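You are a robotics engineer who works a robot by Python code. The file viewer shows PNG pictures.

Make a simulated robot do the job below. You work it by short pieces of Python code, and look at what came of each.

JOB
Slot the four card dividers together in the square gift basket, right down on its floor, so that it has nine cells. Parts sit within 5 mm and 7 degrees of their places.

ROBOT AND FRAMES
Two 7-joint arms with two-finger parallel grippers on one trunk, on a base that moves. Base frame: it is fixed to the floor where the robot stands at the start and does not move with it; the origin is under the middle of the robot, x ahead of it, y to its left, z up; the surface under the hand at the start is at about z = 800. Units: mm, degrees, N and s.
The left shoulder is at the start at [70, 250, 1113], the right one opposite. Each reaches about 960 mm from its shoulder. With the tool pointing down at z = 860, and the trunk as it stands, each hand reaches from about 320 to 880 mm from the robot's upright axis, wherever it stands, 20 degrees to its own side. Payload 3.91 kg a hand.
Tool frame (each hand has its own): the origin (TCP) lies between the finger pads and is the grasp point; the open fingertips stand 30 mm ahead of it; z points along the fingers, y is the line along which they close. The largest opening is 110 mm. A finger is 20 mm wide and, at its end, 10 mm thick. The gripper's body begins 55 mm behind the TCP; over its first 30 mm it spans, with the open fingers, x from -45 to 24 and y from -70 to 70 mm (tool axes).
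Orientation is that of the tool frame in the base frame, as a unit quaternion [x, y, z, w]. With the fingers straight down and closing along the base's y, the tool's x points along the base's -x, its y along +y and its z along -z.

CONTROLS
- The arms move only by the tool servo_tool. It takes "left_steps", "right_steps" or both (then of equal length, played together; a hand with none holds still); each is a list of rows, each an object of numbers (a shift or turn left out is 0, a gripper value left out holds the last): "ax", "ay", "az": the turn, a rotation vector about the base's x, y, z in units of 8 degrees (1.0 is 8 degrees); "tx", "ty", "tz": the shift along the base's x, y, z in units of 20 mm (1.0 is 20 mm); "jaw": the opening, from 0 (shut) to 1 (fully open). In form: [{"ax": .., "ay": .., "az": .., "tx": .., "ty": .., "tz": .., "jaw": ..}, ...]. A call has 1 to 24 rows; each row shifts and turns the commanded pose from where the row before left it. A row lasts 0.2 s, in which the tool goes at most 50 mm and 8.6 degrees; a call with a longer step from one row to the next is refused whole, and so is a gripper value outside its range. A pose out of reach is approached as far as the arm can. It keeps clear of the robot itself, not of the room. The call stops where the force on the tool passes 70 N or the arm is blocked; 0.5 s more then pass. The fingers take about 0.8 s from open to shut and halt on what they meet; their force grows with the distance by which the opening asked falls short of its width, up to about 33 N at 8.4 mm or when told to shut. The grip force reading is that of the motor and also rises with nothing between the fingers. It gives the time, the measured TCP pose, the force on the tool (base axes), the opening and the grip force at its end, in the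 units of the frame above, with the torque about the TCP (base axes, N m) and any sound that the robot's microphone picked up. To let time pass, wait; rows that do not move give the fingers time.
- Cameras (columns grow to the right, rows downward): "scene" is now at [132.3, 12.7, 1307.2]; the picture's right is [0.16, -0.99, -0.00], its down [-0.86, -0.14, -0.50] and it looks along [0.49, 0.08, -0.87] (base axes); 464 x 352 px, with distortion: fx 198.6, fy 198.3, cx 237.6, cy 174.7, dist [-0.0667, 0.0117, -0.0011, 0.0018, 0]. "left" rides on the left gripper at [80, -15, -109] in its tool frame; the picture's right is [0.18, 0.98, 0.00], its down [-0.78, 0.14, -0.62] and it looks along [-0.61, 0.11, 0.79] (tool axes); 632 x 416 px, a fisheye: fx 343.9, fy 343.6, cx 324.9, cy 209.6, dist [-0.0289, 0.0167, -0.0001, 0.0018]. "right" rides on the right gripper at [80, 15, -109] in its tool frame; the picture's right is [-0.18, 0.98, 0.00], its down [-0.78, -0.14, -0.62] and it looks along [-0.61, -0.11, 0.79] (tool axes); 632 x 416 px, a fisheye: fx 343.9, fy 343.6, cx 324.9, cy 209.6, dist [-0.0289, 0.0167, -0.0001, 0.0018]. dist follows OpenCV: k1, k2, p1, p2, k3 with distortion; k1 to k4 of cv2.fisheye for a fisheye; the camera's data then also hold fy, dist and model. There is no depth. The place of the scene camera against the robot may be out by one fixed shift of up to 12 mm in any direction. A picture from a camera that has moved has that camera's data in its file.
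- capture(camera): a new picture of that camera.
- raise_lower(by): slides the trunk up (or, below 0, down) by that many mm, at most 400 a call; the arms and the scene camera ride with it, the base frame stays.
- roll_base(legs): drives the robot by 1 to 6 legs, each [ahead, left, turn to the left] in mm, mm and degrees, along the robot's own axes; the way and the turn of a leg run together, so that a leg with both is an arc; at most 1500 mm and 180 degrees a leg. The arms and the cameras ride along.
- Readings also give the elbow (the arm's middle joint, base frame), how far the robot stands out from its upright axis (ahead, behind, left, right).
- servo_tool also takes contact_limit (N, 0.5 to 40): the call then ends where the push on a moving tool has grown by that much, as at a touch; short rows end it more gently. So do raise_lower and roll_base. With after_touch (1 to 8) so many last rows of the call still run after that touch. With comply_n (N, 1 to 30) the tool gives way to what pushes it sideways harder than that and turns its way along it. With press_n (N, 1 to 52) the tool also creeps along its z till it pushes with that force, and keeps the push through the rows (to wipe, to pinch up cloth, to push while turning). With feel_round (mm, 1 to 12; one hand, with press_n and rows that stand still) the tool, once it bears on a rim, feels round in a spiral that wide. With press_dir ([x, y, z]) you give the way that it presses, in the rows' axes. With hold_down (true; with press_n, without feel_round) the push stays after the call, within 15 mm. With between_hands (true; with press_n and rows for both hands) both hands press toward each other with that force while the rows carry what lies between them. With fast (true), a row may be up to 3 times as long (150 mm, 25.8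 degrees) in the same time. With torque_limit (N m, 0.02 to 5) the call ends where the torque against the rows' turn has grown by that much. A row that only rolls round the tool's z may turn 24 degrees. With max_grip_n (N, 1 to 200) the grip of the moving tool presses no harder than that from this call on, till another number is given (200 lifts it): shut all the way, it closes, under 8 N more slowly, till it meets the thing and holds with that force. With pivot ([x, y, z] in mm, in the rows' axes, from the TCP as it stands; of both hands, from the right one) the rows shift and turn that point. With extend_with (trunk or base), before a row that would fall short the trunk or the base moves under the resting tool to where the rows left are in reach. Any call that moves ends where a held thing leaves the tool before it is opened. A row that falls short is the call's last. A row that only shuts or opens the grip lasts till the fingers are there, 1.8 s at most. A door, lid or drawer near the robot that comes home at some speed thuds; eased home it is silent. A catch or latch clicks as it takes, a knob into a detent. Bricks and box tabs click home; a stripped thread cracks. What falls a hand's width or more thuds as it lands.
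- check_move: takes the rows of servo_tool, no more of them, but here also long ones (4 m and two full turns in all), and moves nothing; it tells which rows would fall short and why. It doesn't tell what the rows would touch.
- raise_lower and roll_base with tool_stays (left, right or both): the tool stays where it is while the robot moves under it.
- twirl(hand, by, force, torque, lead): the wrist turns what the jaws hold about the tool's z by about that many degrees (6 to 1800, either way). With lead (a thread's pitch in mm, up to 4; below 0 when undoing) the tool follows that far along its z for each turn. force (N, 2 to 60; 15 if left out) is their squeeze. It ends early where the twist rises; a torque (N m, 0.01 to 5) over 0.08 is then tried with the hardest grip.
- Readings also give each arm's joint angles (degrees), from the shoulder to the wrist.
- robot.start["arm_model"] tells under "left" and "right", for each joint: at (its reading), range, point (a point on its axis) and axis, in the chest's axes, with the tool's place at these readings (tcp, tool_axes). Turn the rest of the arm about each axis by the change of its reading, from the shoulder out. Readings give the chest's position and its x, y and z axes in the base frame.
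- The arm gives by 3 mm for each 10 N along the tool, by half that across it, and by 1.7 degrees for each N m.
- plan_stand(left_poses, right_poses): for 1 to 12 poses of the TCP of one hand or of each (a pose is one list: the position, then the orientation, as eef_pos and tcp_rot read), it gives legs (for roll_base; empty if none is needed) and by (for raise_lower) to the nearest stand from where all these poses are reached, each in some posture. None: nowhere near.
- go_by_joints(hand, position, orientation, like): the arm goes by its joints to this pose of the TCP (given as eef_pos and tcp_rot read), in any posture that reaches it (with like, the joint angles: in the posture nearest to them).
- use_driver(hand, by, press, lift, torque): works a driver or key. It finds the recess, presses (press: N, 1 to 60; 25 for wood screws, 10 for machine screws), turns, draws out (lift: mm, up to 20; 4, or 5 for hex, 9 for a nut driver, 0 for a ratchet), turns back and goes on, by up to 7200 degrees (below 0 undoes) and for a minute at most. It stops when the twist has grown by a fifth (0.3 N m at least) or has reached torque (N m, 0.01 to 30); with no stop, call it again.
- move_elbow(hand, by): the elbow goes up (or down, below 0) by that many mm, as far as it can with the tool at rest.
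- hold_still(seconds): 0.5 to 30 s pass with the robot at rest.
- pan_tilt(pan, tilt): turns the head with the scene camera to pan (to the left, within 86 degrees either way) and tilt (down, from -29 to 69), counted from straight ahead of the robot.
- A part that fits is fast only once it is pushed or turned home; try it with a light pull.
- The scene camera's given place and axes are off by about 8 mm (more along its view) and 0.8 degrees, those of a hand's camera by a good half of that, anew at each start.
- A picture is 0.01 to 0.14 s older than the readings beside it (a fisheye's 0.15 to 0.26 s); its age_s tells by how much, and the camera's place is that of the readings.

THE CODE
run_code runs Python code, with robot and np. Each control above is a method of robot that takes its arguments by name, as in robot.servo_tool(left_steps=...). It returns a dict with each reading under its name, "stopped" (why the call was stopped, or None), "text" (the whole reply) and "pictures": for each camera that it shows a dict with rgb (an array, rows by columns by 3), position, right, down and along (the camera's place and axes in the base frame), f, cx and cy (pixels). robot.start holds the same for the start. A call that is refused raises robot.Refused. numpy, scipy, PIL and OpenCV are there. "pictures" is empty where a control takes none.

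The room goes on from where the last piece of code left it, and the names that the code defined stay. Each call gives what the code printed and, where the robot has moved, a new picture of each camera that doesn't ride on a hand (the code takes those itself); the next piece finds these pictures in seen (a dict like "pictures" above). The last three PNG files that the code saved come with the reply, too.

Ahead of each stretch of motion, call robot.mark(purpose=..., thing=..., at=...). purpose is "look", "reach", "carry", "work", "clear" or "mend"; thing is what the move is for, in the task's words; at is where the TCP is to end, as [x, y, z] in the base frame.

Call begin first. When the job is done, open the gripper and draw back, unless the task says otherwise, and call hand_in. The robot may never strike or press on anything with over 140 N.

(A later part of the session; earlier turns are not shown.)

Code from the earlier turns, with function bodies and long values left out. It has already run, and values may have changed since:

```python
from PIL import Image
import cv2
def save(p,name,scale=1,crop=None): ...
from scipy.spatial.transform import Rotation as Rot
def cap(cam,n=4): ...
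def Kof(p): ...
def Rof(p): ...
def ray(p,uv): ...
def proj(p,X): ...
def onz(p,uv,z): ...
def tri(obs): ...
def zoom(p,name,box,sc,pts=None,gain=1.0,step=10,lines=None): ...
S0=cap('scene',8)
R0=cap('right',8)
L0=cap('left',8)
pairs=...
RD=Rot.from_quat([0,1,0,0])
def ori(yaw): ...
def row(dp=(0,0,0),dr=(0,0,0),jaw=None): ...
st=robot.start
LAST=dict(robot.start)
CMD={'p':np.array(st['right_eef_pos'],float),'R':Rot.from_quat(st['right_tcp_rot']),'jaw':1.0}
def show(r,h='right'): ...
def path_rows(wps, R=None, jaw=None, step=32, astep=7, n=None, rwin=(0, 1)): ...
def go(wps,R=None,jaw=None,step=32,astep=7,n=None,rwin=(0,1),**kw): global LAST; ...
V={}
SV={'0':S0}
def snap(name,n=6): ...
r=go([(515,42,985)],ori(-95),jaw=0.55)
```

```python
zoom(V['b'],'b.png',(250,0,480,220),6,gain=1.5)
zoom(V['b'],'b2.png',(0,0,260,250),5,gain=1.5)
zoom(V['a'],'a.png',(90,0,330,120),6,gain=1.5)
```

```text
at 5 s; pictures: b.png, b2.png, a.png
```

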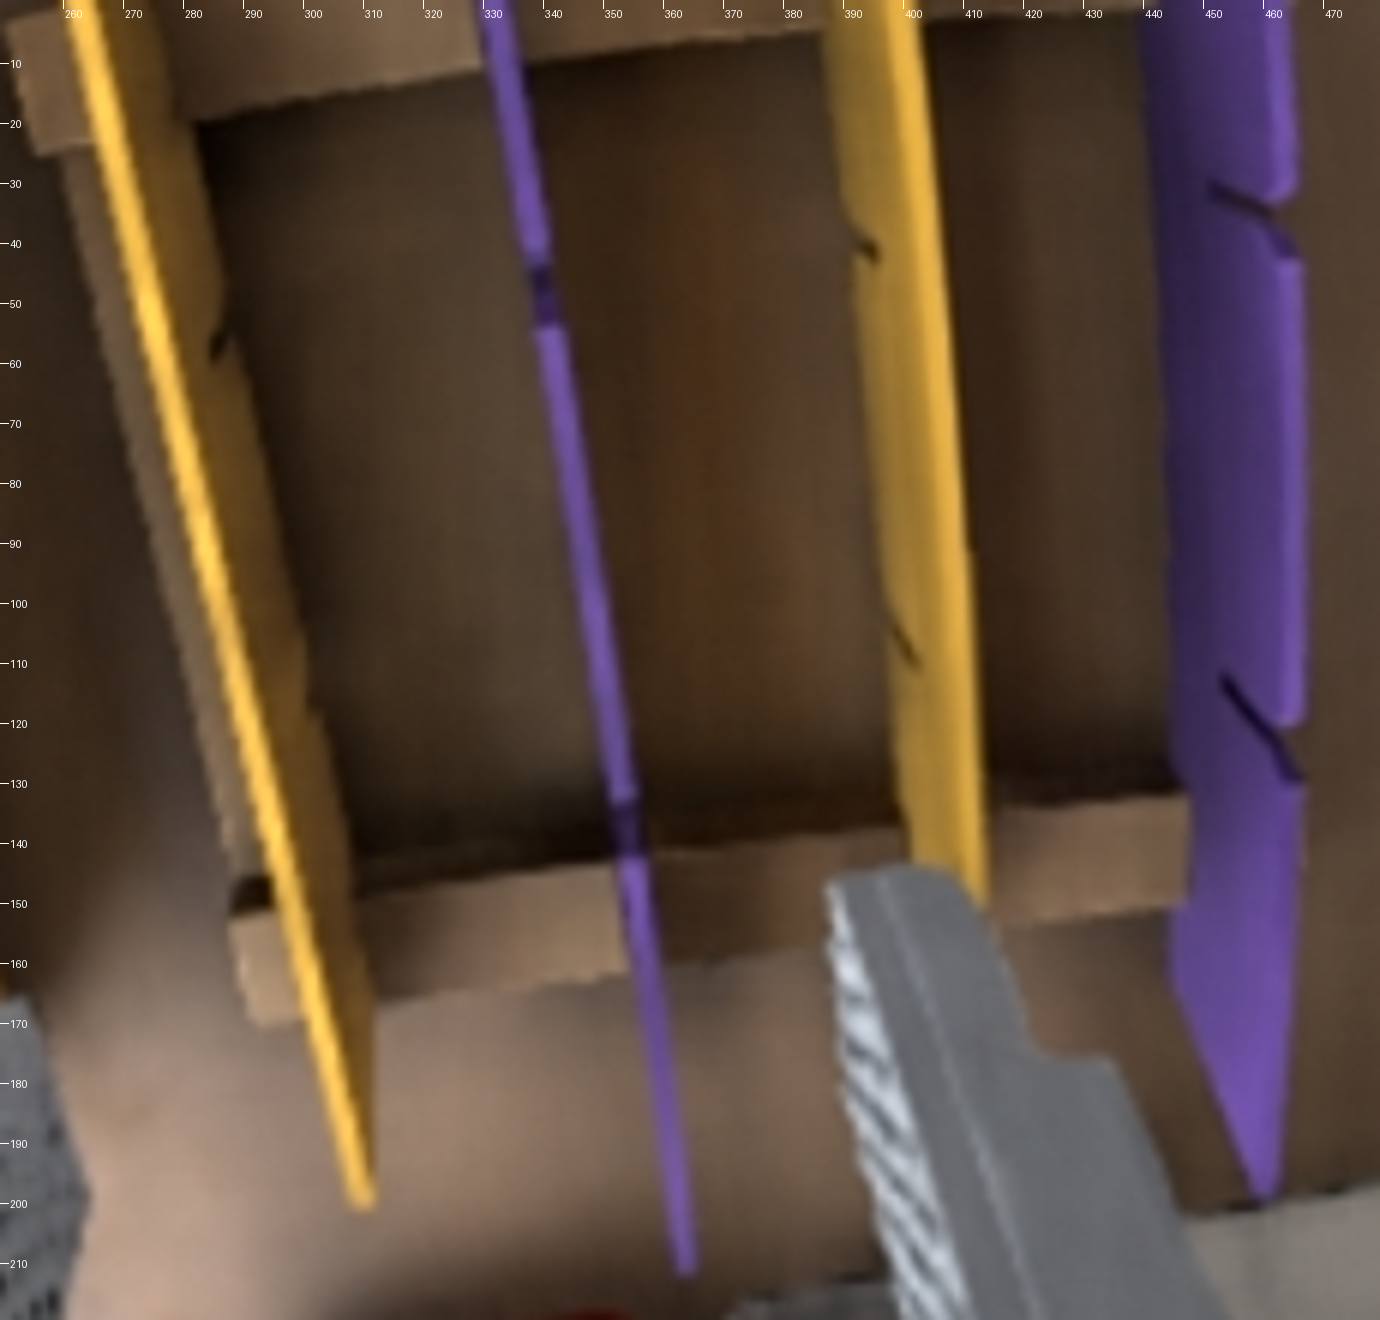

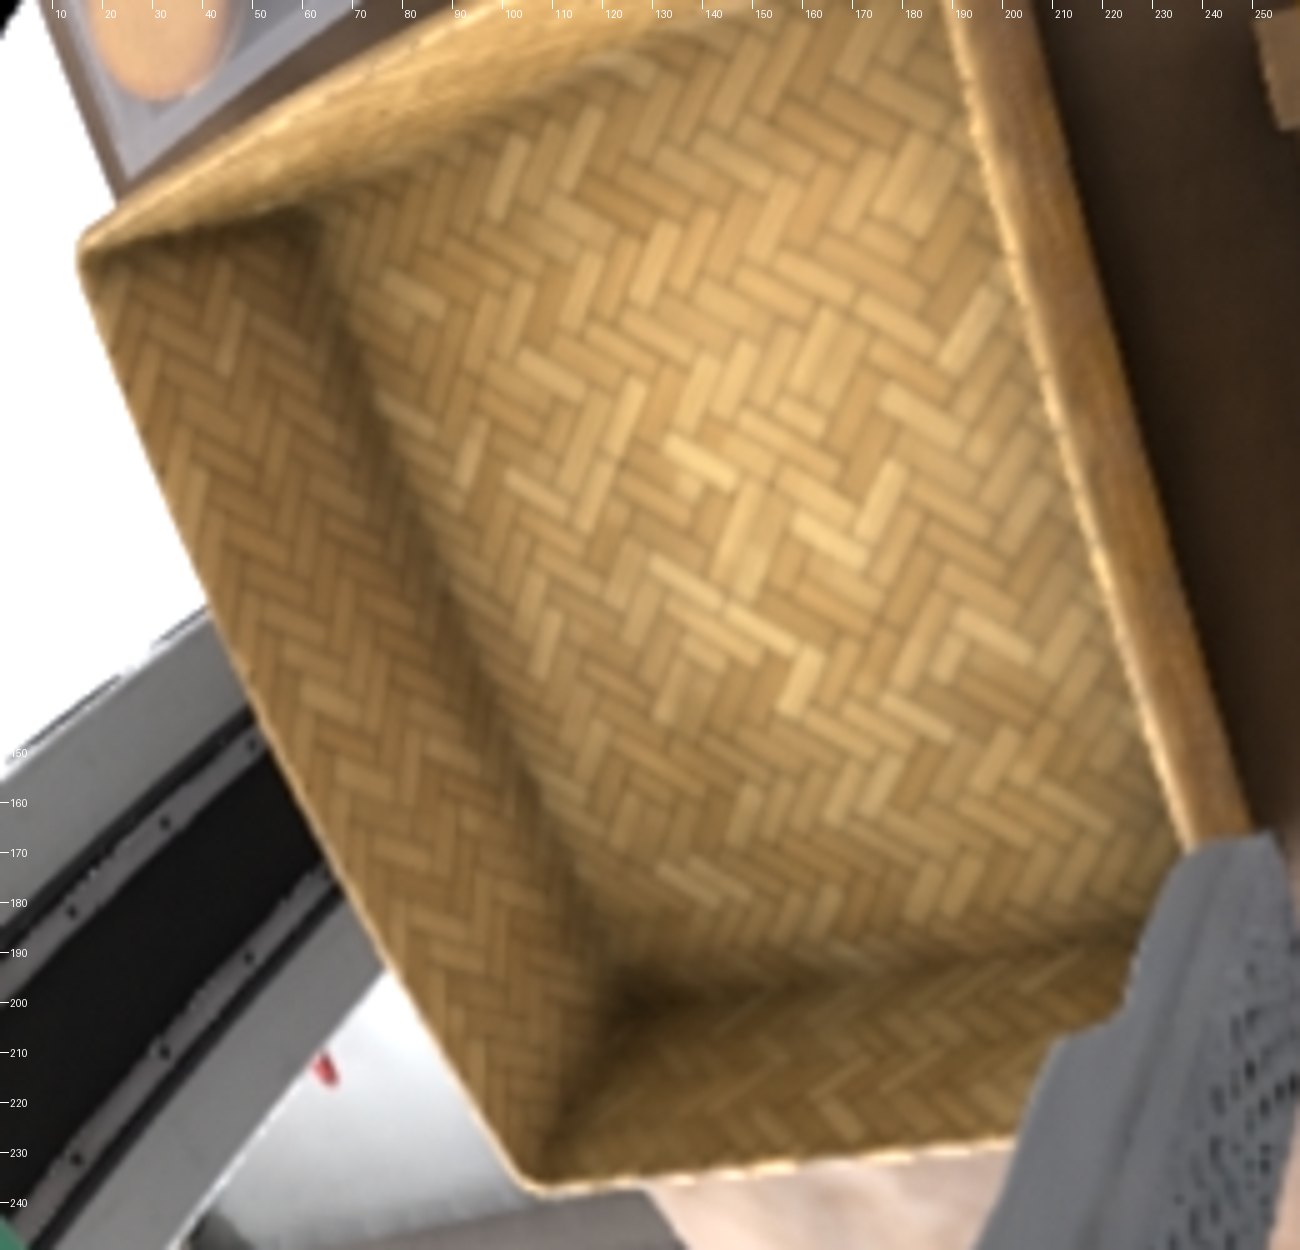

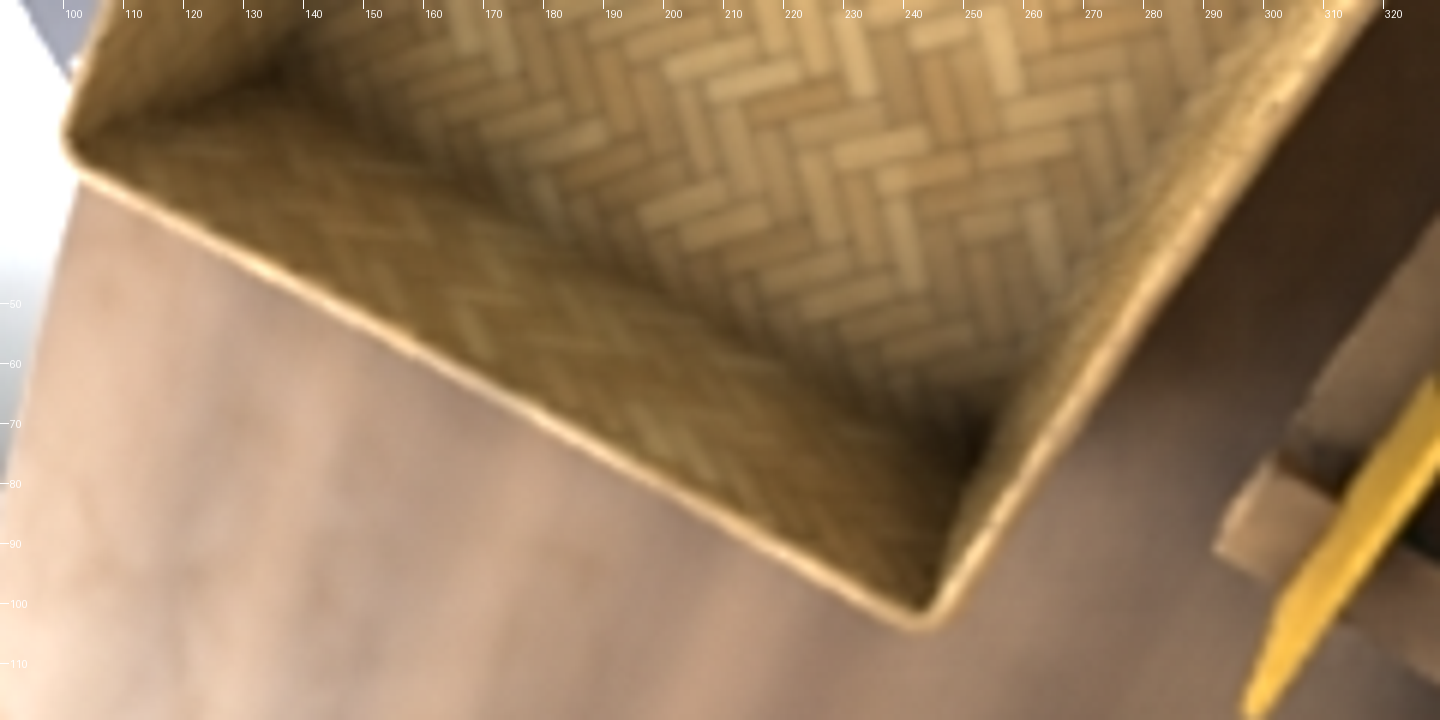

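```python
from scipy.optimize import least_squares
PR={} # name: (init, sigma or None)
for i in range(3):
    PR[f'ht{i}']=(0,3);PR[f'hr{i}']=(0,.3);PR[f'st{i}']=(0,8);PR[f'sr{i}']=(0,.6);PR[f'lt{i}']=(0,3);PR[f'lr{i}']=(0,.3)
for d,x,y in (('Y1',487,39),('P1',530,36),('Y2',573,32),('P2',616,30)):
    PR[d+'x']=(x,None);PR[d+'y']=(y,None);PR[d+'a']=(-5,None)
PR.update(zt=(860,None),H=(55,20),LP=(220,None),LY=(180,None),sP=(73,None),sY=(60,10),Bx=(340,None),By=(58,None),Ba=(-5,None),BA=(190,None),BB=(230,None),Bz=(860,None),xf=(8,2),zf=(30,1),yf=(0,1))
def addview(k):
    for i in range(3): PR[f'v{k}t{i}']=(0,.3);PR[f'v{k}r{i}']=(0,.08)
for k in V: addview(k)
def v3(q,n): return np.array([q.get(n+str(i),0) for i in range(3)])
_Rc=np.array([[-0.18,0.98,0],[-0.78,-0.14,-0.62],[-0.61,-0.11,0.79]]).T
RCT=np.mean([Rot.from_quat(v['q']).as_matrix().T@Rof(v) for v in V.values()],0);u_,_,v_=np.linalg.svd(RCT);RCT=u_@v_
def Rtool(p): return Rof(p)@RCT.T
def cam(q,k):
    if k[0]=='S':
        p=dict(SV[k[1:]]);R=Rot.from_rotvec(v3(q,'sr'),degrees=True).as_matrix()@Rof(p);pos=p['position']+v3(q,'st')
    elif k=='L':
        p=dict(L0);R=Rot.from_rotvec(v3(q,'lr'),degrees=True).as_matrix()@Rof(p);pos=p['position']+v3(q,'lt')
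    else:
        p=dict(V[k]);Rt=Rtool(p);Dv=Rot.from_rotvec(v3(q,f'v{k}r'),degrees=True).as_matrix()
        R=Dv@Rt@Rot.from_rotvec(v3(q,'hr'),degrees=True).as_matrix()@RCT
        p['Rt']=Dv@Rt;p['T']=p['tcp']+v3(q,f'v{k}t')
        pos=p['T']+Dv@(p['position']-p['tcp']+Rt@v3(q,'ht'))
    p['position']=pos;p['right'],p['down'],p['along']=R.T;return p
def axes(a):
    a=np.radians(a);return np.array([np.cos(a),np.sin(a),0]),np.array([-np.sin(a),np.cos(a),0])
def dpt(q,d,s,h=0,nn=0):
    n,u=axes(q[d+'a']);L=q['L'+d[0]];sp=q['s'+d[0]]
    s={'-':-L/2,'+':L/2,'s-':-sp/2,'s+':sp/2}.get(s,s)
    return np.array([q[d+'x'],q[d+'y'],q.get(d+'z',q['zt'])-h*q['H']])+s*u+nn*n
def bpt(q,i,j,dz=0):
    n,u=axes(q['Ba']);return np.array([q['Bx'],q['By'],q['Bz']+dz])+i*q['BA']/2*n+j*q['BB']/2*u
OB=[]
def op(k,d,s,uv,h=0,nn=0,sig=.5): OB.append((k,'p',lambda q,c:dpt(q,d,s,h,nn),np.array(uv,float),sig))
SIDE={'near':((-1,-1),(-1,1)),'far':((1,-1),(1,1)),'right':((-1,-1),(1,-1)),'left':((-1,1),(1,1))}
def ol(k,side,uvs,sig=.5): OB.append((k,'l',lambda q,c:(bpt(q,*SIDE[side][0]),bpt(q,*SIDE[side][1])),np.array(uvs,float).reshape(-1,2),sig))
def of(k,s,uv): OB.append((k,'p',lambda q,c:c['T']+c['Rt']@np.array([q['xf'],s*(c['w']/2+q['yf']),q['zf']]),np.array(uv,float),.7))
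for k,(a,b) in pairs.items():
    if k[0]!='B': op('S0',k[:2],k[2:],a);op('0',k[:2],k[2:],b)
for d,s,uv in [('P2','-',(53,35)),('P2','+',(183.7,41.8)),('Y2','-',(62,4.5)),('Y2','+',(173.8,5.7)),('P2','s+',(133.3,37)),('P2','s-',(90.8,35.4))]: op('L',d,s,uv)
for d,s,uv in [('Y1','-',(297.7,119.5)),('P1','-',(323.8,155.5)),('Y2','-',(369,162.6)),('P2','-',(388.8,194.3)),('Y2','+',(478.5,34)),('P2','+',(518,49.7)),('P1','s-',(364.7,102.2)),('P1','s+',(409.7,46.5)),('P2','s+',(473.8,99.8))]: op('a',d,s,uv)
for d,s,uv in [('Y1','-',(310,200.6)),('P1','-',(363.9,211.8)),('P2','-',(460.3,199.7)),('P1','s+',(340,47.8)),('P1','s-',(354,137.5)),('P2','s+',(463.7,37)),('P2','s-',(464.6,125))]: op('b',d,s,uv)
# bottom corners on the near face
op('a','P2','-',(386.2,165.5),1,-1.5,.8);op('a','P2','+',(490.5,45),1,-1.5,.8);op('a','Y2','+',(457.5,31.5),1,-1.5,.8);op('a','P1','-',(327.5,128),1,-1.5,1);op('b','P2','-',(444.3,163),1,-1.5,1)
op('0','P1','-',(392,73.7),1,-1.5,.8);op('0','P2','-',(394,136),1,-1.5,.8);op('0','P1','+',(529.5,74.5),1,-1.5,1);op('0','P2','+',(521.5,131),1,-1.5,1);op('0','Y1','-',(406,40),1,-1.5,.8)
op('a','Y2','s-',(398.3,111),.5,-1.5,.8);op('a','Y2','s+',(432.7,70),.5,-1.5,.8);op('S0','Y1','s+',(238,147.5),.5,-1.5);op('S0','Y1','s-',(258.2,151),.5,-1.5);op('S0','Y2','s+',(244.4,125.2),.5,-1.5);op('S0','Y2','s-',(263,128.3),.5,-1.5)
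def zp(box,sc,pts): return [(box[0]+x/sc-.5,box[1]+y/sc-.5) for x,y in pts]
ol('a','right',zp((90,0),6,[(130,198),(262,270),(410,347),(570,433),(760,542),(860,598)]))
ol('a','far',zp((90,0),6,[(970,555),(1040,447),(1140,300),(1220,190),(1330,45)]))
ol('a','near',zp((90,0),6,[(78,95),(105,15)]))
ol('b','right',zp((0,0),5,[(620,1183),(780,1167),(900,1153),(1000,1143)]))
ol('b','far',zp((0,0),5,[(955,20),(1005,240),(1050,400),(1100,570),(1175,810)]))
ol('b','near',zp((0,0),5,[(240,670),(290,780),(350,895)]))
ol('b','left',zp((0,0),5,[(150,195),(290,105),(440,20)]),.8)
ol('0','far',zp((385,0),7,[(400,30),(700,50),(900,70),(1200,120)]),.8)
ol('0','left',zp((385,0),7,[(1312,20),(1308,100)]),.8)
ol('S0','near',zp((165,140),9,[(200,702),(400,755),(600,803),(780,847),(920,880)]),.4)
ol('S0','right',zp((165,140),9,[(1070,300),(1038,520),(1012,690),(985,850)]),.4)
ol('S0','far',zp((165,140),9,[(420,105),(600,140),(800,183),(1020,230)]),.6)
ol('S0','left',zp((165,140),9,[(300,160),(240,305),(195,410),(120,600)]),.6)
of('0',1,(439.5,139));of('a',1,(416.6,142.2));of('b',1,(387,146.5));of('b',-1,(253.8,165.7));of('0',-1,(207.5,175.5));of('a',-1,(228,171.8))
def resid(q,split=False):
    cs={};out=[]
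    for k,t,f,uv,sig in OB:
        if k not in cs: cs[k]=cam(q,k)
        c=cs[k]
        if t=='p': out.append((proj(c,f(q,c))-uv).ravel()/sig)
        else:
            A,B=f(q,c);n=np.cross(A-c['position'],B-c['position']);n/=np.linalg.norm(n)
            out.append(np.atleast_1d(ray(c,uv)@n)*c['f']/sig)
    if split: return out
    out.append([(q[k]-v[0])/v[1] for k,v in PR.items() if v[1]])
    return np.concatenate(out)
Q={}
def solve(pr=True):
    global Q,SD
    ks=list(PR);x0=np.array([Q.get(k,PR[k][0]) for k in ks],float)
    s=least_squares(lambda x:resid(dict(zip(ks,x))),x0,loss='soft_l1',f_scale=2,max_nfev=25,x_scale='jac')
    Q=dict(zip(ks,s.x));SD=dict(zip(ks,np.sqrt(np.diag(np.linalg.pinv(s.jac.T@s.jac)))))
    print('rms',np.sqrt(np.mean(s.fun**2)))
    if pr: print('; '.join(f'{k}={Q[k]:.2f}±{SD[k]:.2f}' for k in ks if k[0] not in 'vw'))
    for i,(o,r) in enumerate(zip(OB,resid(Q,True))):
        if np.abs(r).max()>2.5: print('big',i,o[0],o[1],o[3].ravel()[:2],r[:8])
import time;t0=time.time();solve();print(time.time()-t0)
for v in V.values(): print(Rtool(v).T@(v['position']-v['tcp']))
```

```text
rms 2.086356829304637
ht0=2.08±1.26; hr0=0.35±0.12; st0=2.55±3.03; sr0=0.16±0.34; lt0=-2.81±2.06; lr0=-0.25±0.26; ht1=1.48±0.55; hr1=0.47±0.19; st1=5.75±3.30; sr1=0.50±0.32; lt1=2.80±2.14; lr1=0.12±0.26; ht2=-0.42±1.86; hr2=-0.41±0.16; st2=-12.85±3.31; sr2=-0.12±0.21; lt2=3.85±2.81; lr2=-0.19±0.21; Y1x=484.00±0.63; Y1y=44.02±0.82; Y1a=-3.50±0.29; P1x=529.00±0.48; P1y=40.31±0.73; P1a=-3.59±0.23; Y2x=574.52±0.57; Y2y=37.95±0.75; Y2a=-3.64±0.24; P2x=619.10±0.63; P2y=34.73±0.72; P2a=-3.58±0.21; zt=853.26±2.47; H=57.67±1.27; LP=219.63±1.06; LY=181.37±0.90; sP=71.95±0.48; sY=60.41±1.05; Bx=337.50±1.16; By=64.03±1.10; Ba=-5.20±0.22; BA=189.93±1.10; BB=231.37±1.32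; Bz=852.50±2.45; xf=9.76±1.37; zf=30.32±0.98; yf=1.47±0.65
big 33 a p [518.   49.7] [-2.69  1.61]
big 44 a p [386.2 165.5] [-5.92  2.91]
big 45 a p [490.5  45. ] [ 2.67 -7.37]
big 46 a p [457.5  31.5] [-0.61 -7.31]
big 47 a p [327.5 128. ] [-3.81  4.09]
big 48 b p [444.3 163. ] [-1.51  3.12]
big 49 0 p [392.   73.7] [-8.59 -0.5 ]
big 50 0 p [394. 136.] [-8.12 -1.07]
big 51 0 p [529.5  74.5] [ 3.15 -0.59]
big 52 0 p [521.5 131. ] [ 3.4 -1.2]
big 53 0 p [406.  40.] [-8.8  -0.83]
big 67 0 l [441.64   3.79] [2.51 1.58 0.67 0.57]
big 73 0 p [439.5 139. ] [-2.71  0.53]
big 75 b p [387.  146.5] [7.57 0.75]
big 76 b p [253.8 165.7] [2.97 2.39]
big 77 0 p [207.5 175.5] [-5.08 -1.23]
2.901435613632202
[  80.85   16.34 -107.  ]
[  82.41   15.46 -109.68]
[  82.01   13.46 -106.98]
at 5 s; pictures: none, as the robot has not moved
```

```python
for i in range(2):
    r=robot.capture(camera='right');print(r['text'][:700]);print(r['pictures']['right']['position'])
print(V['b']['position'],V['b']['tcp'],CMD['p'])
for k,v in V.items(): print(k,v['position']-Rtool(v)@np.array([80,15,-109]),v['tcp'],(Rot.from_matrix(Rtool(v))*RD.inv()).as_euler('zyx',degrees=True))
for k,v in SV.items(): print(k,v['position'],v['along']*100,v['right']*100)
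print(RCT*100)
```

```text
taken
[ 534.2  121.1 1092.3]
taken
[ 534.2  121.1 1092.3]
[ 534.2  121.1 1092.3] [513.9  40.  985.7] [515.  42. 985.]
0 [ 480.05 -138.96 1119.5 ] [ 480.9 -140.3 1121.5] [ 0.02  0.08 -0.05]
a [ 475.39    9.84 1070.08] [ 476.6    7.7 1069.4] [-49.86   0.06  -0.02]
b [512.55  42.13 983.67] [513.9  40.  985.7] [-94.9   -0.07  -0.29]
0 [ 132.3   12.7 1307.2] [ 49.01   7.73 -86.83] [ 15.55 -98.78  -0.02]
a [ 132.3   13.3 1307.9] [ 49.     7.69 -86.83] [ 15.55 -98.78   0.03]
b [ 132.7   13.8 1307.5] [ 48.98   7.66 -86.85] [ 15.55 -98.78   0.06]
[[-17.91 -77.45 -60.67]
 [ 98.38 -14.14 -10.99]
 [ -0.06 -61.66  78.73]]
at 5 s; pictures: none, as the robot has not moved
```

```python
r=robot.check_move(right_steps=[row()]);print(r.keys())
r=robot.hold_still(seconds=0.5);show(r)
p=robot.capture(camera='right')['pictures']['right'];print(p['position'],p['position']-Rtool(p)@np.array([80,15,-109]),(Rot.from_matrix(Rtool(p))*RD.inv()).as_euler('zyx',degrees=True))
p=cap('right',6)
a=cv2.cvtColor(p['rgb'],cv2.COLOR_RGB2GRAY).astype(np.float32)[20:150,80:200];b=cv2.cvtColor(V['b']['rgb'],cv2.COLOR_RGB2GRAY).astype(np.float32)[20:150,80:200]
print(cv2.findTransformECC(a,b,np.eye(2,3,dtype=np.float32),cv2.MOTION_TRANSLATION))
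```

```text
dict_keys(['stopped', 'text', 'every row is in reach', 'pictures'])
pos [513.8, 39.8, 986.2] yaw,ry,rx [-94.87  -0.16  -0.17] F [-0.7, -0.5, 1.0] M [0.0, 0.02, -0.05] w 61.1 g 0.0 stop None t 5.8
[ 533.5  120.1 1092.7] [512.03  41.33 983.89] [-94.81  -0.1   -0.17]
(0.9651216532376317, array([[ 1.  ,  0.  ,  3.04],
       [ 0.  ,  1.  , -7.27]], dtype=float32))
at 6 s; pictures: scene
```

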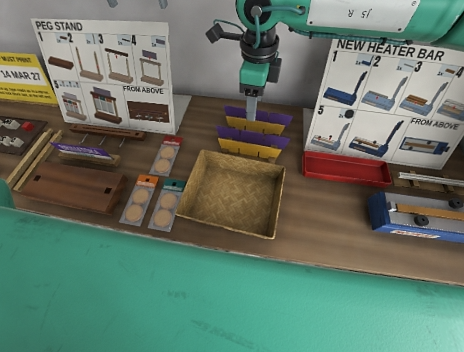

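```python
pb=p
def shift(pa,pb,box):
    g=lambda p:cv2.cvtColor(p['rgbf'].astype(np.float32),cv2.COLOR_RGB2GRAY)
    a=g(pa)[box[1]:box[3],box[0]:box[2]];b=g(pb)[box[1]-10:box[3]+10,box[0]-10:box[2]+10]
    m=cv2.matchTemplate(b,a,cv2.TM_CCOEFF_NORMED);y,x=np.unravel_index(m[1:-1,1:-1].argmax(),(19,19));y+=1;x+=1
    sub=lambda l,c,r:.5*(l-r)/(l-2*c+r)
    return np.array([x-10+sub(*m[y,x-1:x+2]),y-10+sub(*m[y-1:y+2,x]),m.max()])
for box in [(90,20,190,150),(290,210,400,260),(240,10,300,60),(400,270,520,310)]: print(shift(V['b'],pb,box))
Image.fromarray(np.vstack([V['b']['rgb'],pb['rgb'],np.clip(128+3*(pb['rgbf']-V['b']['rgbf']),0,255).astype(np.uint8)])).save('d.png')
```

```text
[-2.96  7.25  0.95]
[2.69 2.79 0.98]
[-4.85  3.58  0.97]
[ 0.   -0.1   0.99]
at 6 s; pictures: d.png
```

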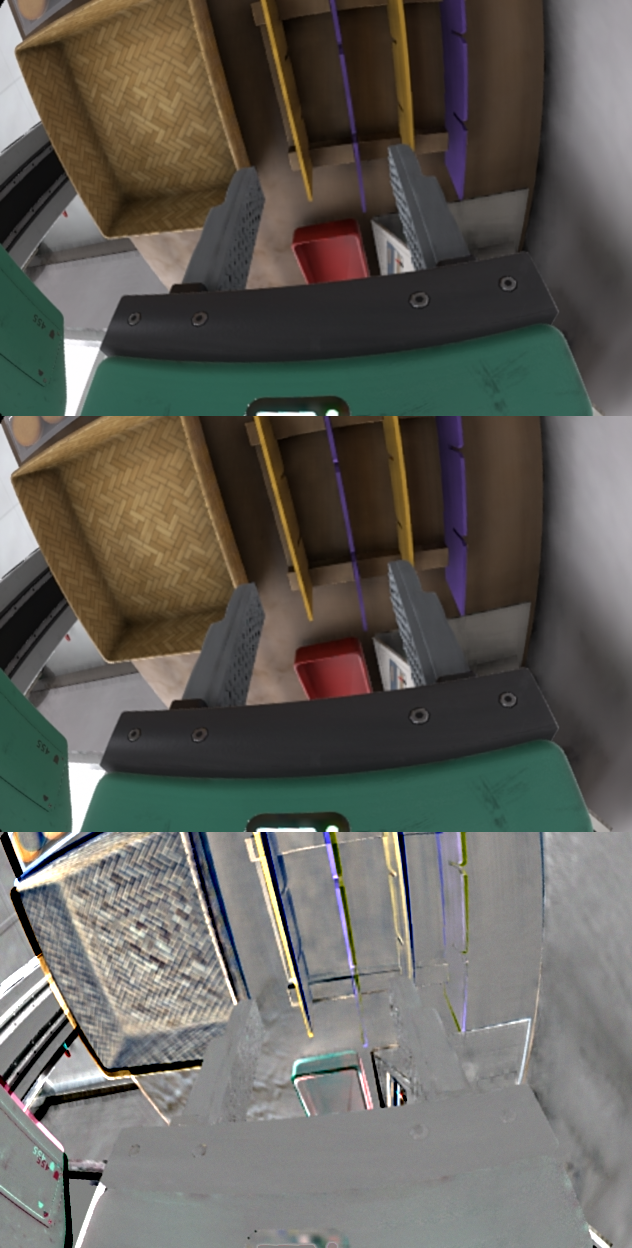

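```python
CT=np.array([80,15,-109.])
def reg(name,p):
    p['read']=np.array(LAST['right_eef_pos']);p['w']=LAST['right_gripper_width'];p['cmd']=CMD['p'].copy();p['cmdR']=CMD['R']
    p['tcp']=p['position']-Rtool(p)@CT;V[name]=p
for v in V.values(): v['read']=v['tcp'];v['tcp']=v['position']-Rtool(v)@CT
LAST=r;reg('c',pb)
def addview(k,st=.6,sr=.1):
    for i in range(3): PR[f'v{k}t{i}']=(0,st);PR[f'v{k}r{i}']=(0,sr)
addview('0');addview('c');addview('a',6,1.5);addview('b',6,1.5)
def snap(name,n=6):
    global LAST
    LAST=robot.hold_still(seconds=.5);show(LAST)
    reg(name,cap('right',n));SV[name]=cap('scene',n);addview(name)
    print('cmd',CMD['p'],'camtcp',V[name]['tcp']);return V[name]
def lk(pa,pb,uv,win=17):
    g=lambda p:np.clip(p['rgbf'].max(2)*1.4,0,255).astype(np.uint8)
    uv=np.array(uv,np.float32).reshape(-1,1,2)
    o,s,e=cv2.calcOpticalFlowPyrLK(g(pa),g(pb),uv,None,winSize=(win,win),maxLevel=2)
    return o.reshape(-1,2).astype(float)
for o in list(OB):
    if o[0]=='b':
        uv=lk(V['b'],V['c'],o[3]).reshape(o[3].shape);OB.append(('c',o[1],o[2],uv,o[4]))
PR['tap']=(5,5)
def dpt(q,d,s,h=0,nn=0):
    n,u=axes(q[d+'a']);L=q['L'+d[0]]-2*h*q['tap'];sp=q['s'+d[0]]
    s={'-':-L/2,'+':L/2,'s-':-sp/2,'s+':sp/2}.get(s,s)
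    return np.array([q[d+'x'],q[d+'y'],q.get(d+'z',q['zt'])-h*q['H']])+s*u+nn*n
solve()
for k in V: print(k,v3(Q,f'v{k}t'),v3(Q,f'v{k}r'))
zoom(V['c'],'c.png',(0,0,480,260),3,gain=1.5,pts=np.vstack([o[3].reshape(-1,2) for o in OB if o[0]=='c']),step=20)
```

```text
rms 0.6496961709964507
ht0=2.42±1.30; hr0=0.11±0.12; st0=9.17±3.20; sr0=0.14±0.33; lt0=-3.64±2.15; lr0=-0.28±0.25; ht1=0.94±0.45; hr1=0.35±0.18; st1=6.47±3.23; sr1=0.59±0.31; lt1=0.88±2.14; lr1=0.16±0.27; ht2=2.14±1.47; hr2=-0.34±0.15; st2=-16.65±3.13; sr2=-0.17±0.21; lt2=2.92±2.61; lr2=-0.23±0.21; Y1x=483.78±0.74; Y1y=43.46±0.89; Y1a=-3.57±0.27; P1x=528.23±0.63; P1y=40.01±0.83; P1a=-3.64±0.20; Y2x=572.95±0.71; Y2y=37.83±0.86; Y2a=-3.66±0.23; P2x=617.12±0.77; P2y=34.58±0.84; P2a=-3.64±0.19; zt=855.44±2.19; H=51.85±0.87; LP=218.13±1.12; LY=179.69±0.95; sP=70.81±0.45; sY=59.15±1.03; Bx=339.74±1.28; By=63.62±1.11; Ba=-5.06±0.20; BA=186.73±1.20; BB=226.51±1.34; Bz=857.36±2.18; xf=9.00±1.23; zf=29.89±0.95; yf=0.57±0.39; tap=8.70±0.43
big 46 a p [457.5  31.5] [-3.67 -0.5 ]
0 [-0.37  0.13 -0.03] [ 0.    0.04 -0.01]
a [ 2.67  1.66 -1.01] [-0.22  0.5  -0.17]
b [-0.6  -2.56  3.  ] [0.29 0.62 1.54]
c [ 0.44 -0.19 -0.03] [-0.01  0.01  0.06]
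at 6 s; pictures: c.png
```

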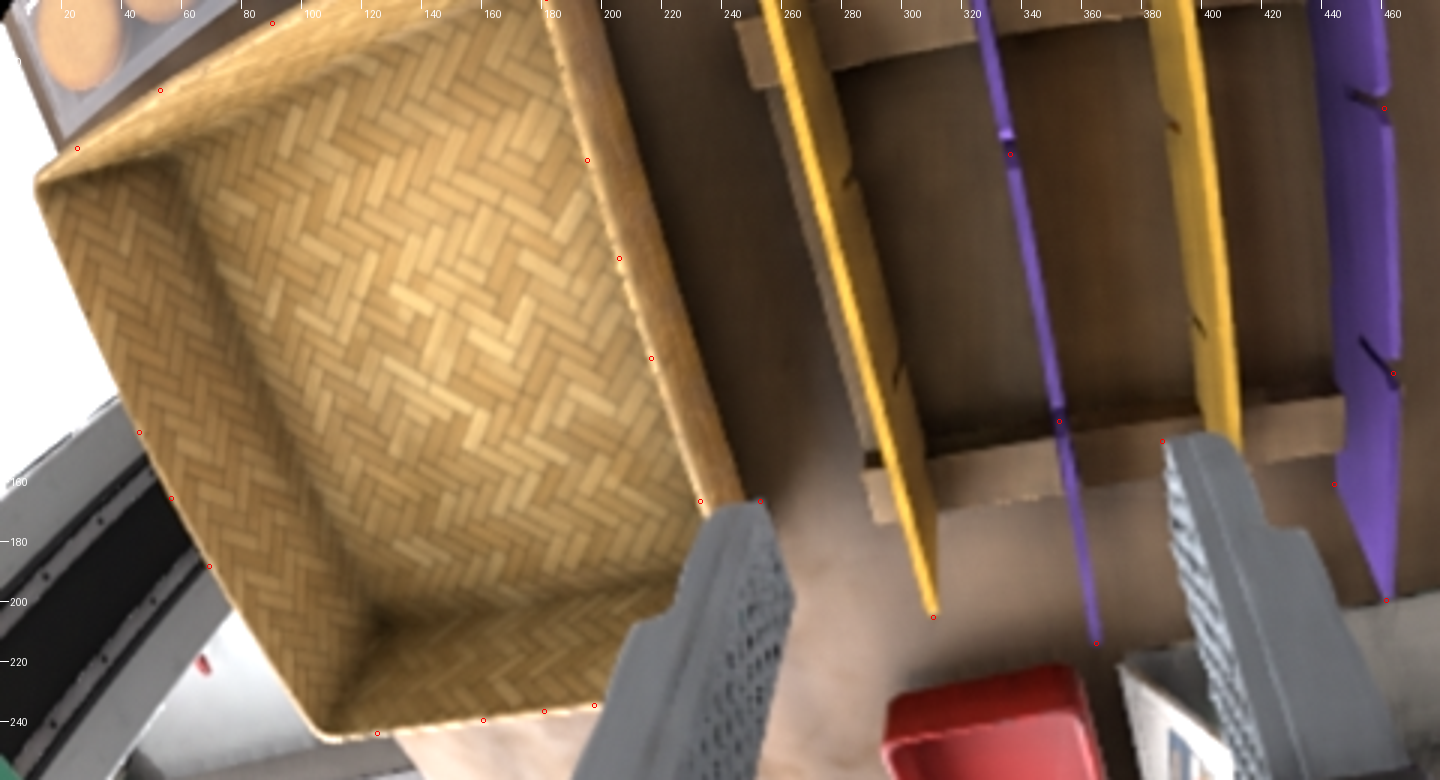

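```python
robot.mark(purpose='reach',thing='first purple card divider',at=[530,39,858])
r=go([(530.7,40.5,900)],ori(-93.65),jaw=0.24);snap('d')
def ov(k,name,box,sc,gain=1.5,ds=('Y1','P1','Y2','P2'),bask=True,step=10):
    c=cam(Q,k);pts=[];lines=[]
    for d in ds:
        for s in ('-','+'): pts+= [proj(c,dpt(Q,d,s)),proj(c,dpt(Q,d,s,1))]
        for s in ('s-','s+'): pts+=[proj(c,dpt(Q,d,s,0 if d[0]=='P' else 1)),proj(c,dpt(Q,d,s,.5))]
    if bask:
        for a,b in SIDE.values(): pts+=list(proj(c,np.linspace(bpt(Q,*a),bpt(Q,*b),9)))
    zoom(c,name,box,sc,pts=pts,gain=gain,step=step)
ov('d','d.png',(200,0,560,300),4)
ov('d','d2.png',(0,0,260,320),4)
```

```text
pos [529.2, 37.7, 900.0] yaw,ry,rx [-93.97   0.16   0.01] F [-0.7, -0.8, 0.2] M [-0.03, -0.03, -0.02] w 26.0 g 0.1 stop None t 7.2
pos [529.3, 37.7, 900.2] yaw,ry,rx [-93.97   0.16   0.01] F [-0.1, -0.4, 0.5] M [-0.01, 0.0, 0.02] w 26.0 g 0.1 stop None t 7.7
cmd [530.7  40.5 900. ] camtcp [527.66  39.34 898.84]
at 8 s; pictures: scene, d.png, d2.png
```

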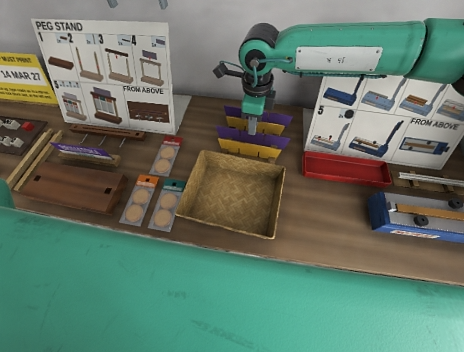

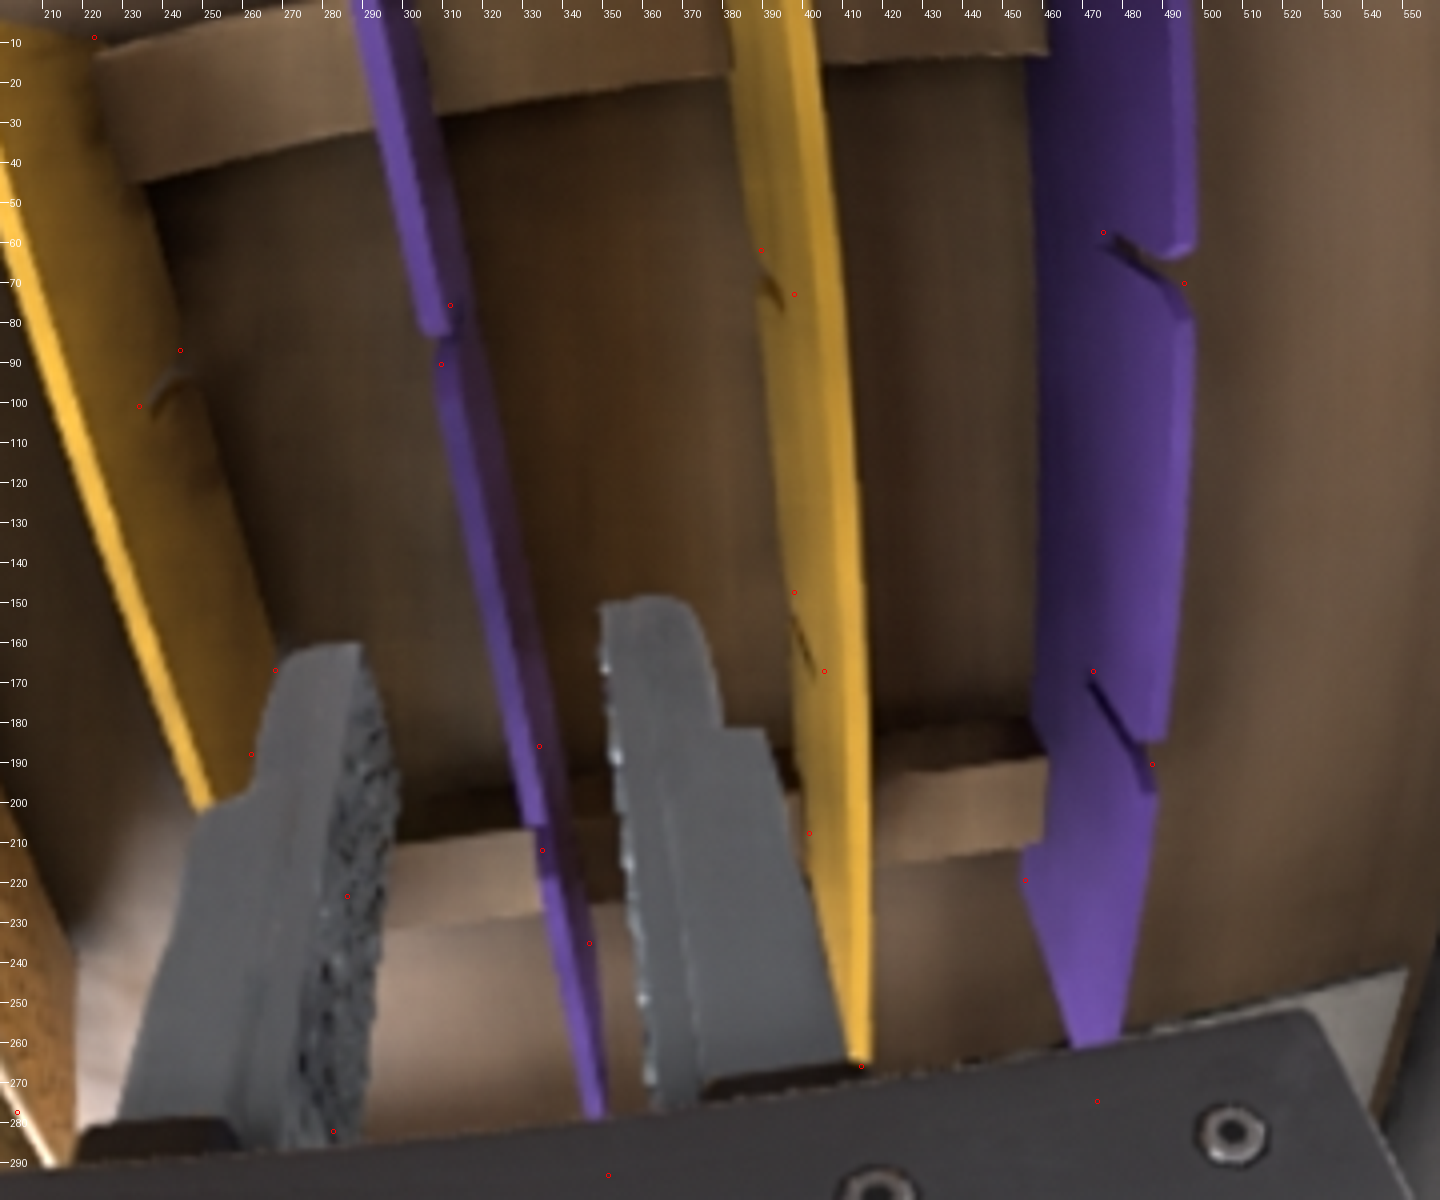

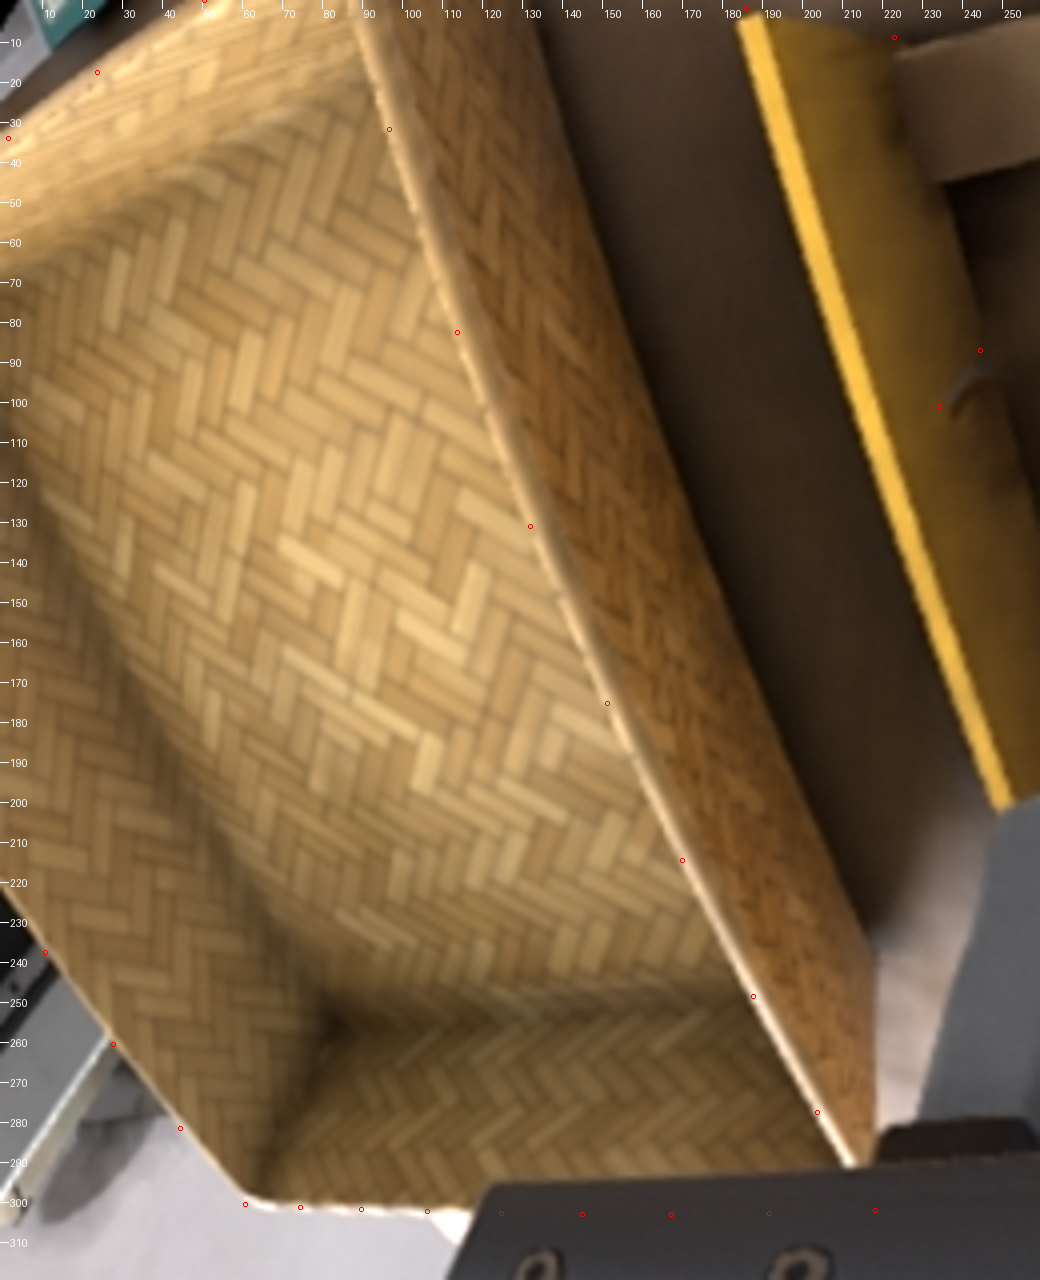

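```python
def odl(k,d,uvs,sig=.5,h=0,nn=0): OB.append((k,'l',lambda q,c:(dpt(q,d,'-',h,nn),dpt(q,d,'+',h,nn)),np.array(uvs,float).reshape(-1,2),sig))
b=(200,0)
odl('d','P1',zp(b,4,[(368,20),(404,190),(433,320),(533,812),(552,900),(594,1110)]))
odl('d','Y1',zp(b,4,[(12,190),(66,400),(135,630),(202,800)]))
odl('d','Y2',zp(b,4,[(803,20),(831,300),(852,600),(862,900)]))
odl('d','P2',zp(b,4,[(1180,20),(1187,220),(1182,420),(1160,720),(1110,1035)]))
op('d','P2','s+',zp(b,4,[(1186,281)])[0]);op('d','P2','s-',zp(b,4,[(1154,766)])[0]);op('d','P1','s-',zp(b,4,[(541,851)])[0]);op('d','Y1','+',(186.3,3.7))
ol('d','far',zp((0,0),4,[(364,20),(420,220),(490,410),(570,610),(690,870),(770,1025),(845,1155)]))
ol('d','right',zp((0,0),4,[(300,1206),(400,1209)]));ol('d','near',zp((0,0),4,[(20,913),(80,997),(180,1122)]),.7)
of('d',1,(349,150.5));of('d',-1,(289.3,160))
PR['Y1a']=PR['Y2a']=PR['P1a']=PR['P2a']=(-3.6,None)
solve()
def intool(k,d):
    c=cam(Q,k);n,u=axes(Q[d+'a']);print(d,'top centre in tool',c['Rt'].T@(dpt(Q,d,0)-c['T']),'u',c['Rt'].T@u*57.3,'n',c['Rt'].T@n*57.3,'T',c['T'],'dv',v3(Q,f'v{k}t'),v3(Q,f'v{k}r'))
intool('d','P1')
```

```text
rms 0.7493529705869723
ht0=2.53±1.10; hr0=0.13±0.10; st0=7.98±2.80; sr0=0.17±0.33; lt0=-3.40±2.08; lr0=-0.27±0.25; ht1=1.05±0.39; hr1=0.35±0.14; st1=6.16±3.17; sr1=0.50±0.30; lt1=0.78±1.98; lr1=0.15±0.27; ht2=1.68±1.26; hr2=-0.34±0.14; st2=-16.29±3.01; sr2=-0.17±0.20; lt2=3.19±2.59; lr2=-0.27±0.21; Y1x=483.73±0.52; Y1y=43.07±0.78; Y1a=-3.62±0.19; P1x=528.21±0.45; P1y=40.09±0.75; P1a=-3.67±0.17; Y2x=573.00±0.48; Y2y=37.88±0.77; Y2a=-3.74±0.19; P2x=617.32±0.57; P2y=34.67±0.74; P2a=-3.69±0.18; zt=855.86±1.63; H=51.97±0.84; LP=218.25±0.92; LY=179.15±0.77; sP=70.94±0.37; sY=59.20±1.01; Bx=339.51±1.00; By=63.65±1.00; Ba=-5.09±0.18; BA=187.11±0.97; BB=227.04±1.07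; Bz=857.21±1.64; xf=8.91±1.04; zf=29.96±0.94; yf=0.74±0.26; tap=8.66±0.43
big 46 a p [457.5  31.5] [-3.91 -0.23]
big 94 d l [202.5  47. ] [ 5.88  0.85 -3.04 -0.34]
P1 top centre in tool [ 0.7   0.69 43.01] u [57.3  -0.12  0.11] n [ 0.12 57.3  -0.22] T [527.64  39.34 898.87] dv [-0.02 -0.01  0.03] [0.03 0.03 0.03]
at 8 s; pictures: none, as the robot has not moved
```

```python
def jaw(j,**kw):
    global LAST
    LAST=robot.servo_tool(right_steps=[{'jaw':float(j)}],**kw);CMD['jaw']=j;show(LAST);return LAST
r=go([CMD['p']+[0.7,0.6,-46]],ori(-93.5),jaw=0.16,step=14)
r=jaw(0)
snap('e')
ov('e','e.png',(150,0,560,300),3)
```

```text
pos [531.3, 39.3, 854.0] yaw,ry,rx [-93.24   0.32   0.01] F [-0.6, -0.2, -0.4] M [-0.02, 0.04, -0.03] w 18.9 g 0.1 stop None t 9.0
pos [531.1, 39.1, 854.0] yaw,ry,rx [-93.24  -0.08  -0.08] F [0.1, -0.4, 0.0] M [-0.02, 0.03, -0.02] w 2.2 g 33.2 stop None t 9.6
pos [531.1, 39.0, 854.1] yaw,ry,rx [-93.24  -0.08  -0.08] F [0.5, 0.5, -0.3] M [0.0, -0.01, 0.0] w 2.2 g 32.4 stop None t 10.1
cmd [531.4  41.1 854. ] camtcp [528.21  41.08 851.89]
at 10 s; pictures: scene, e.png
```

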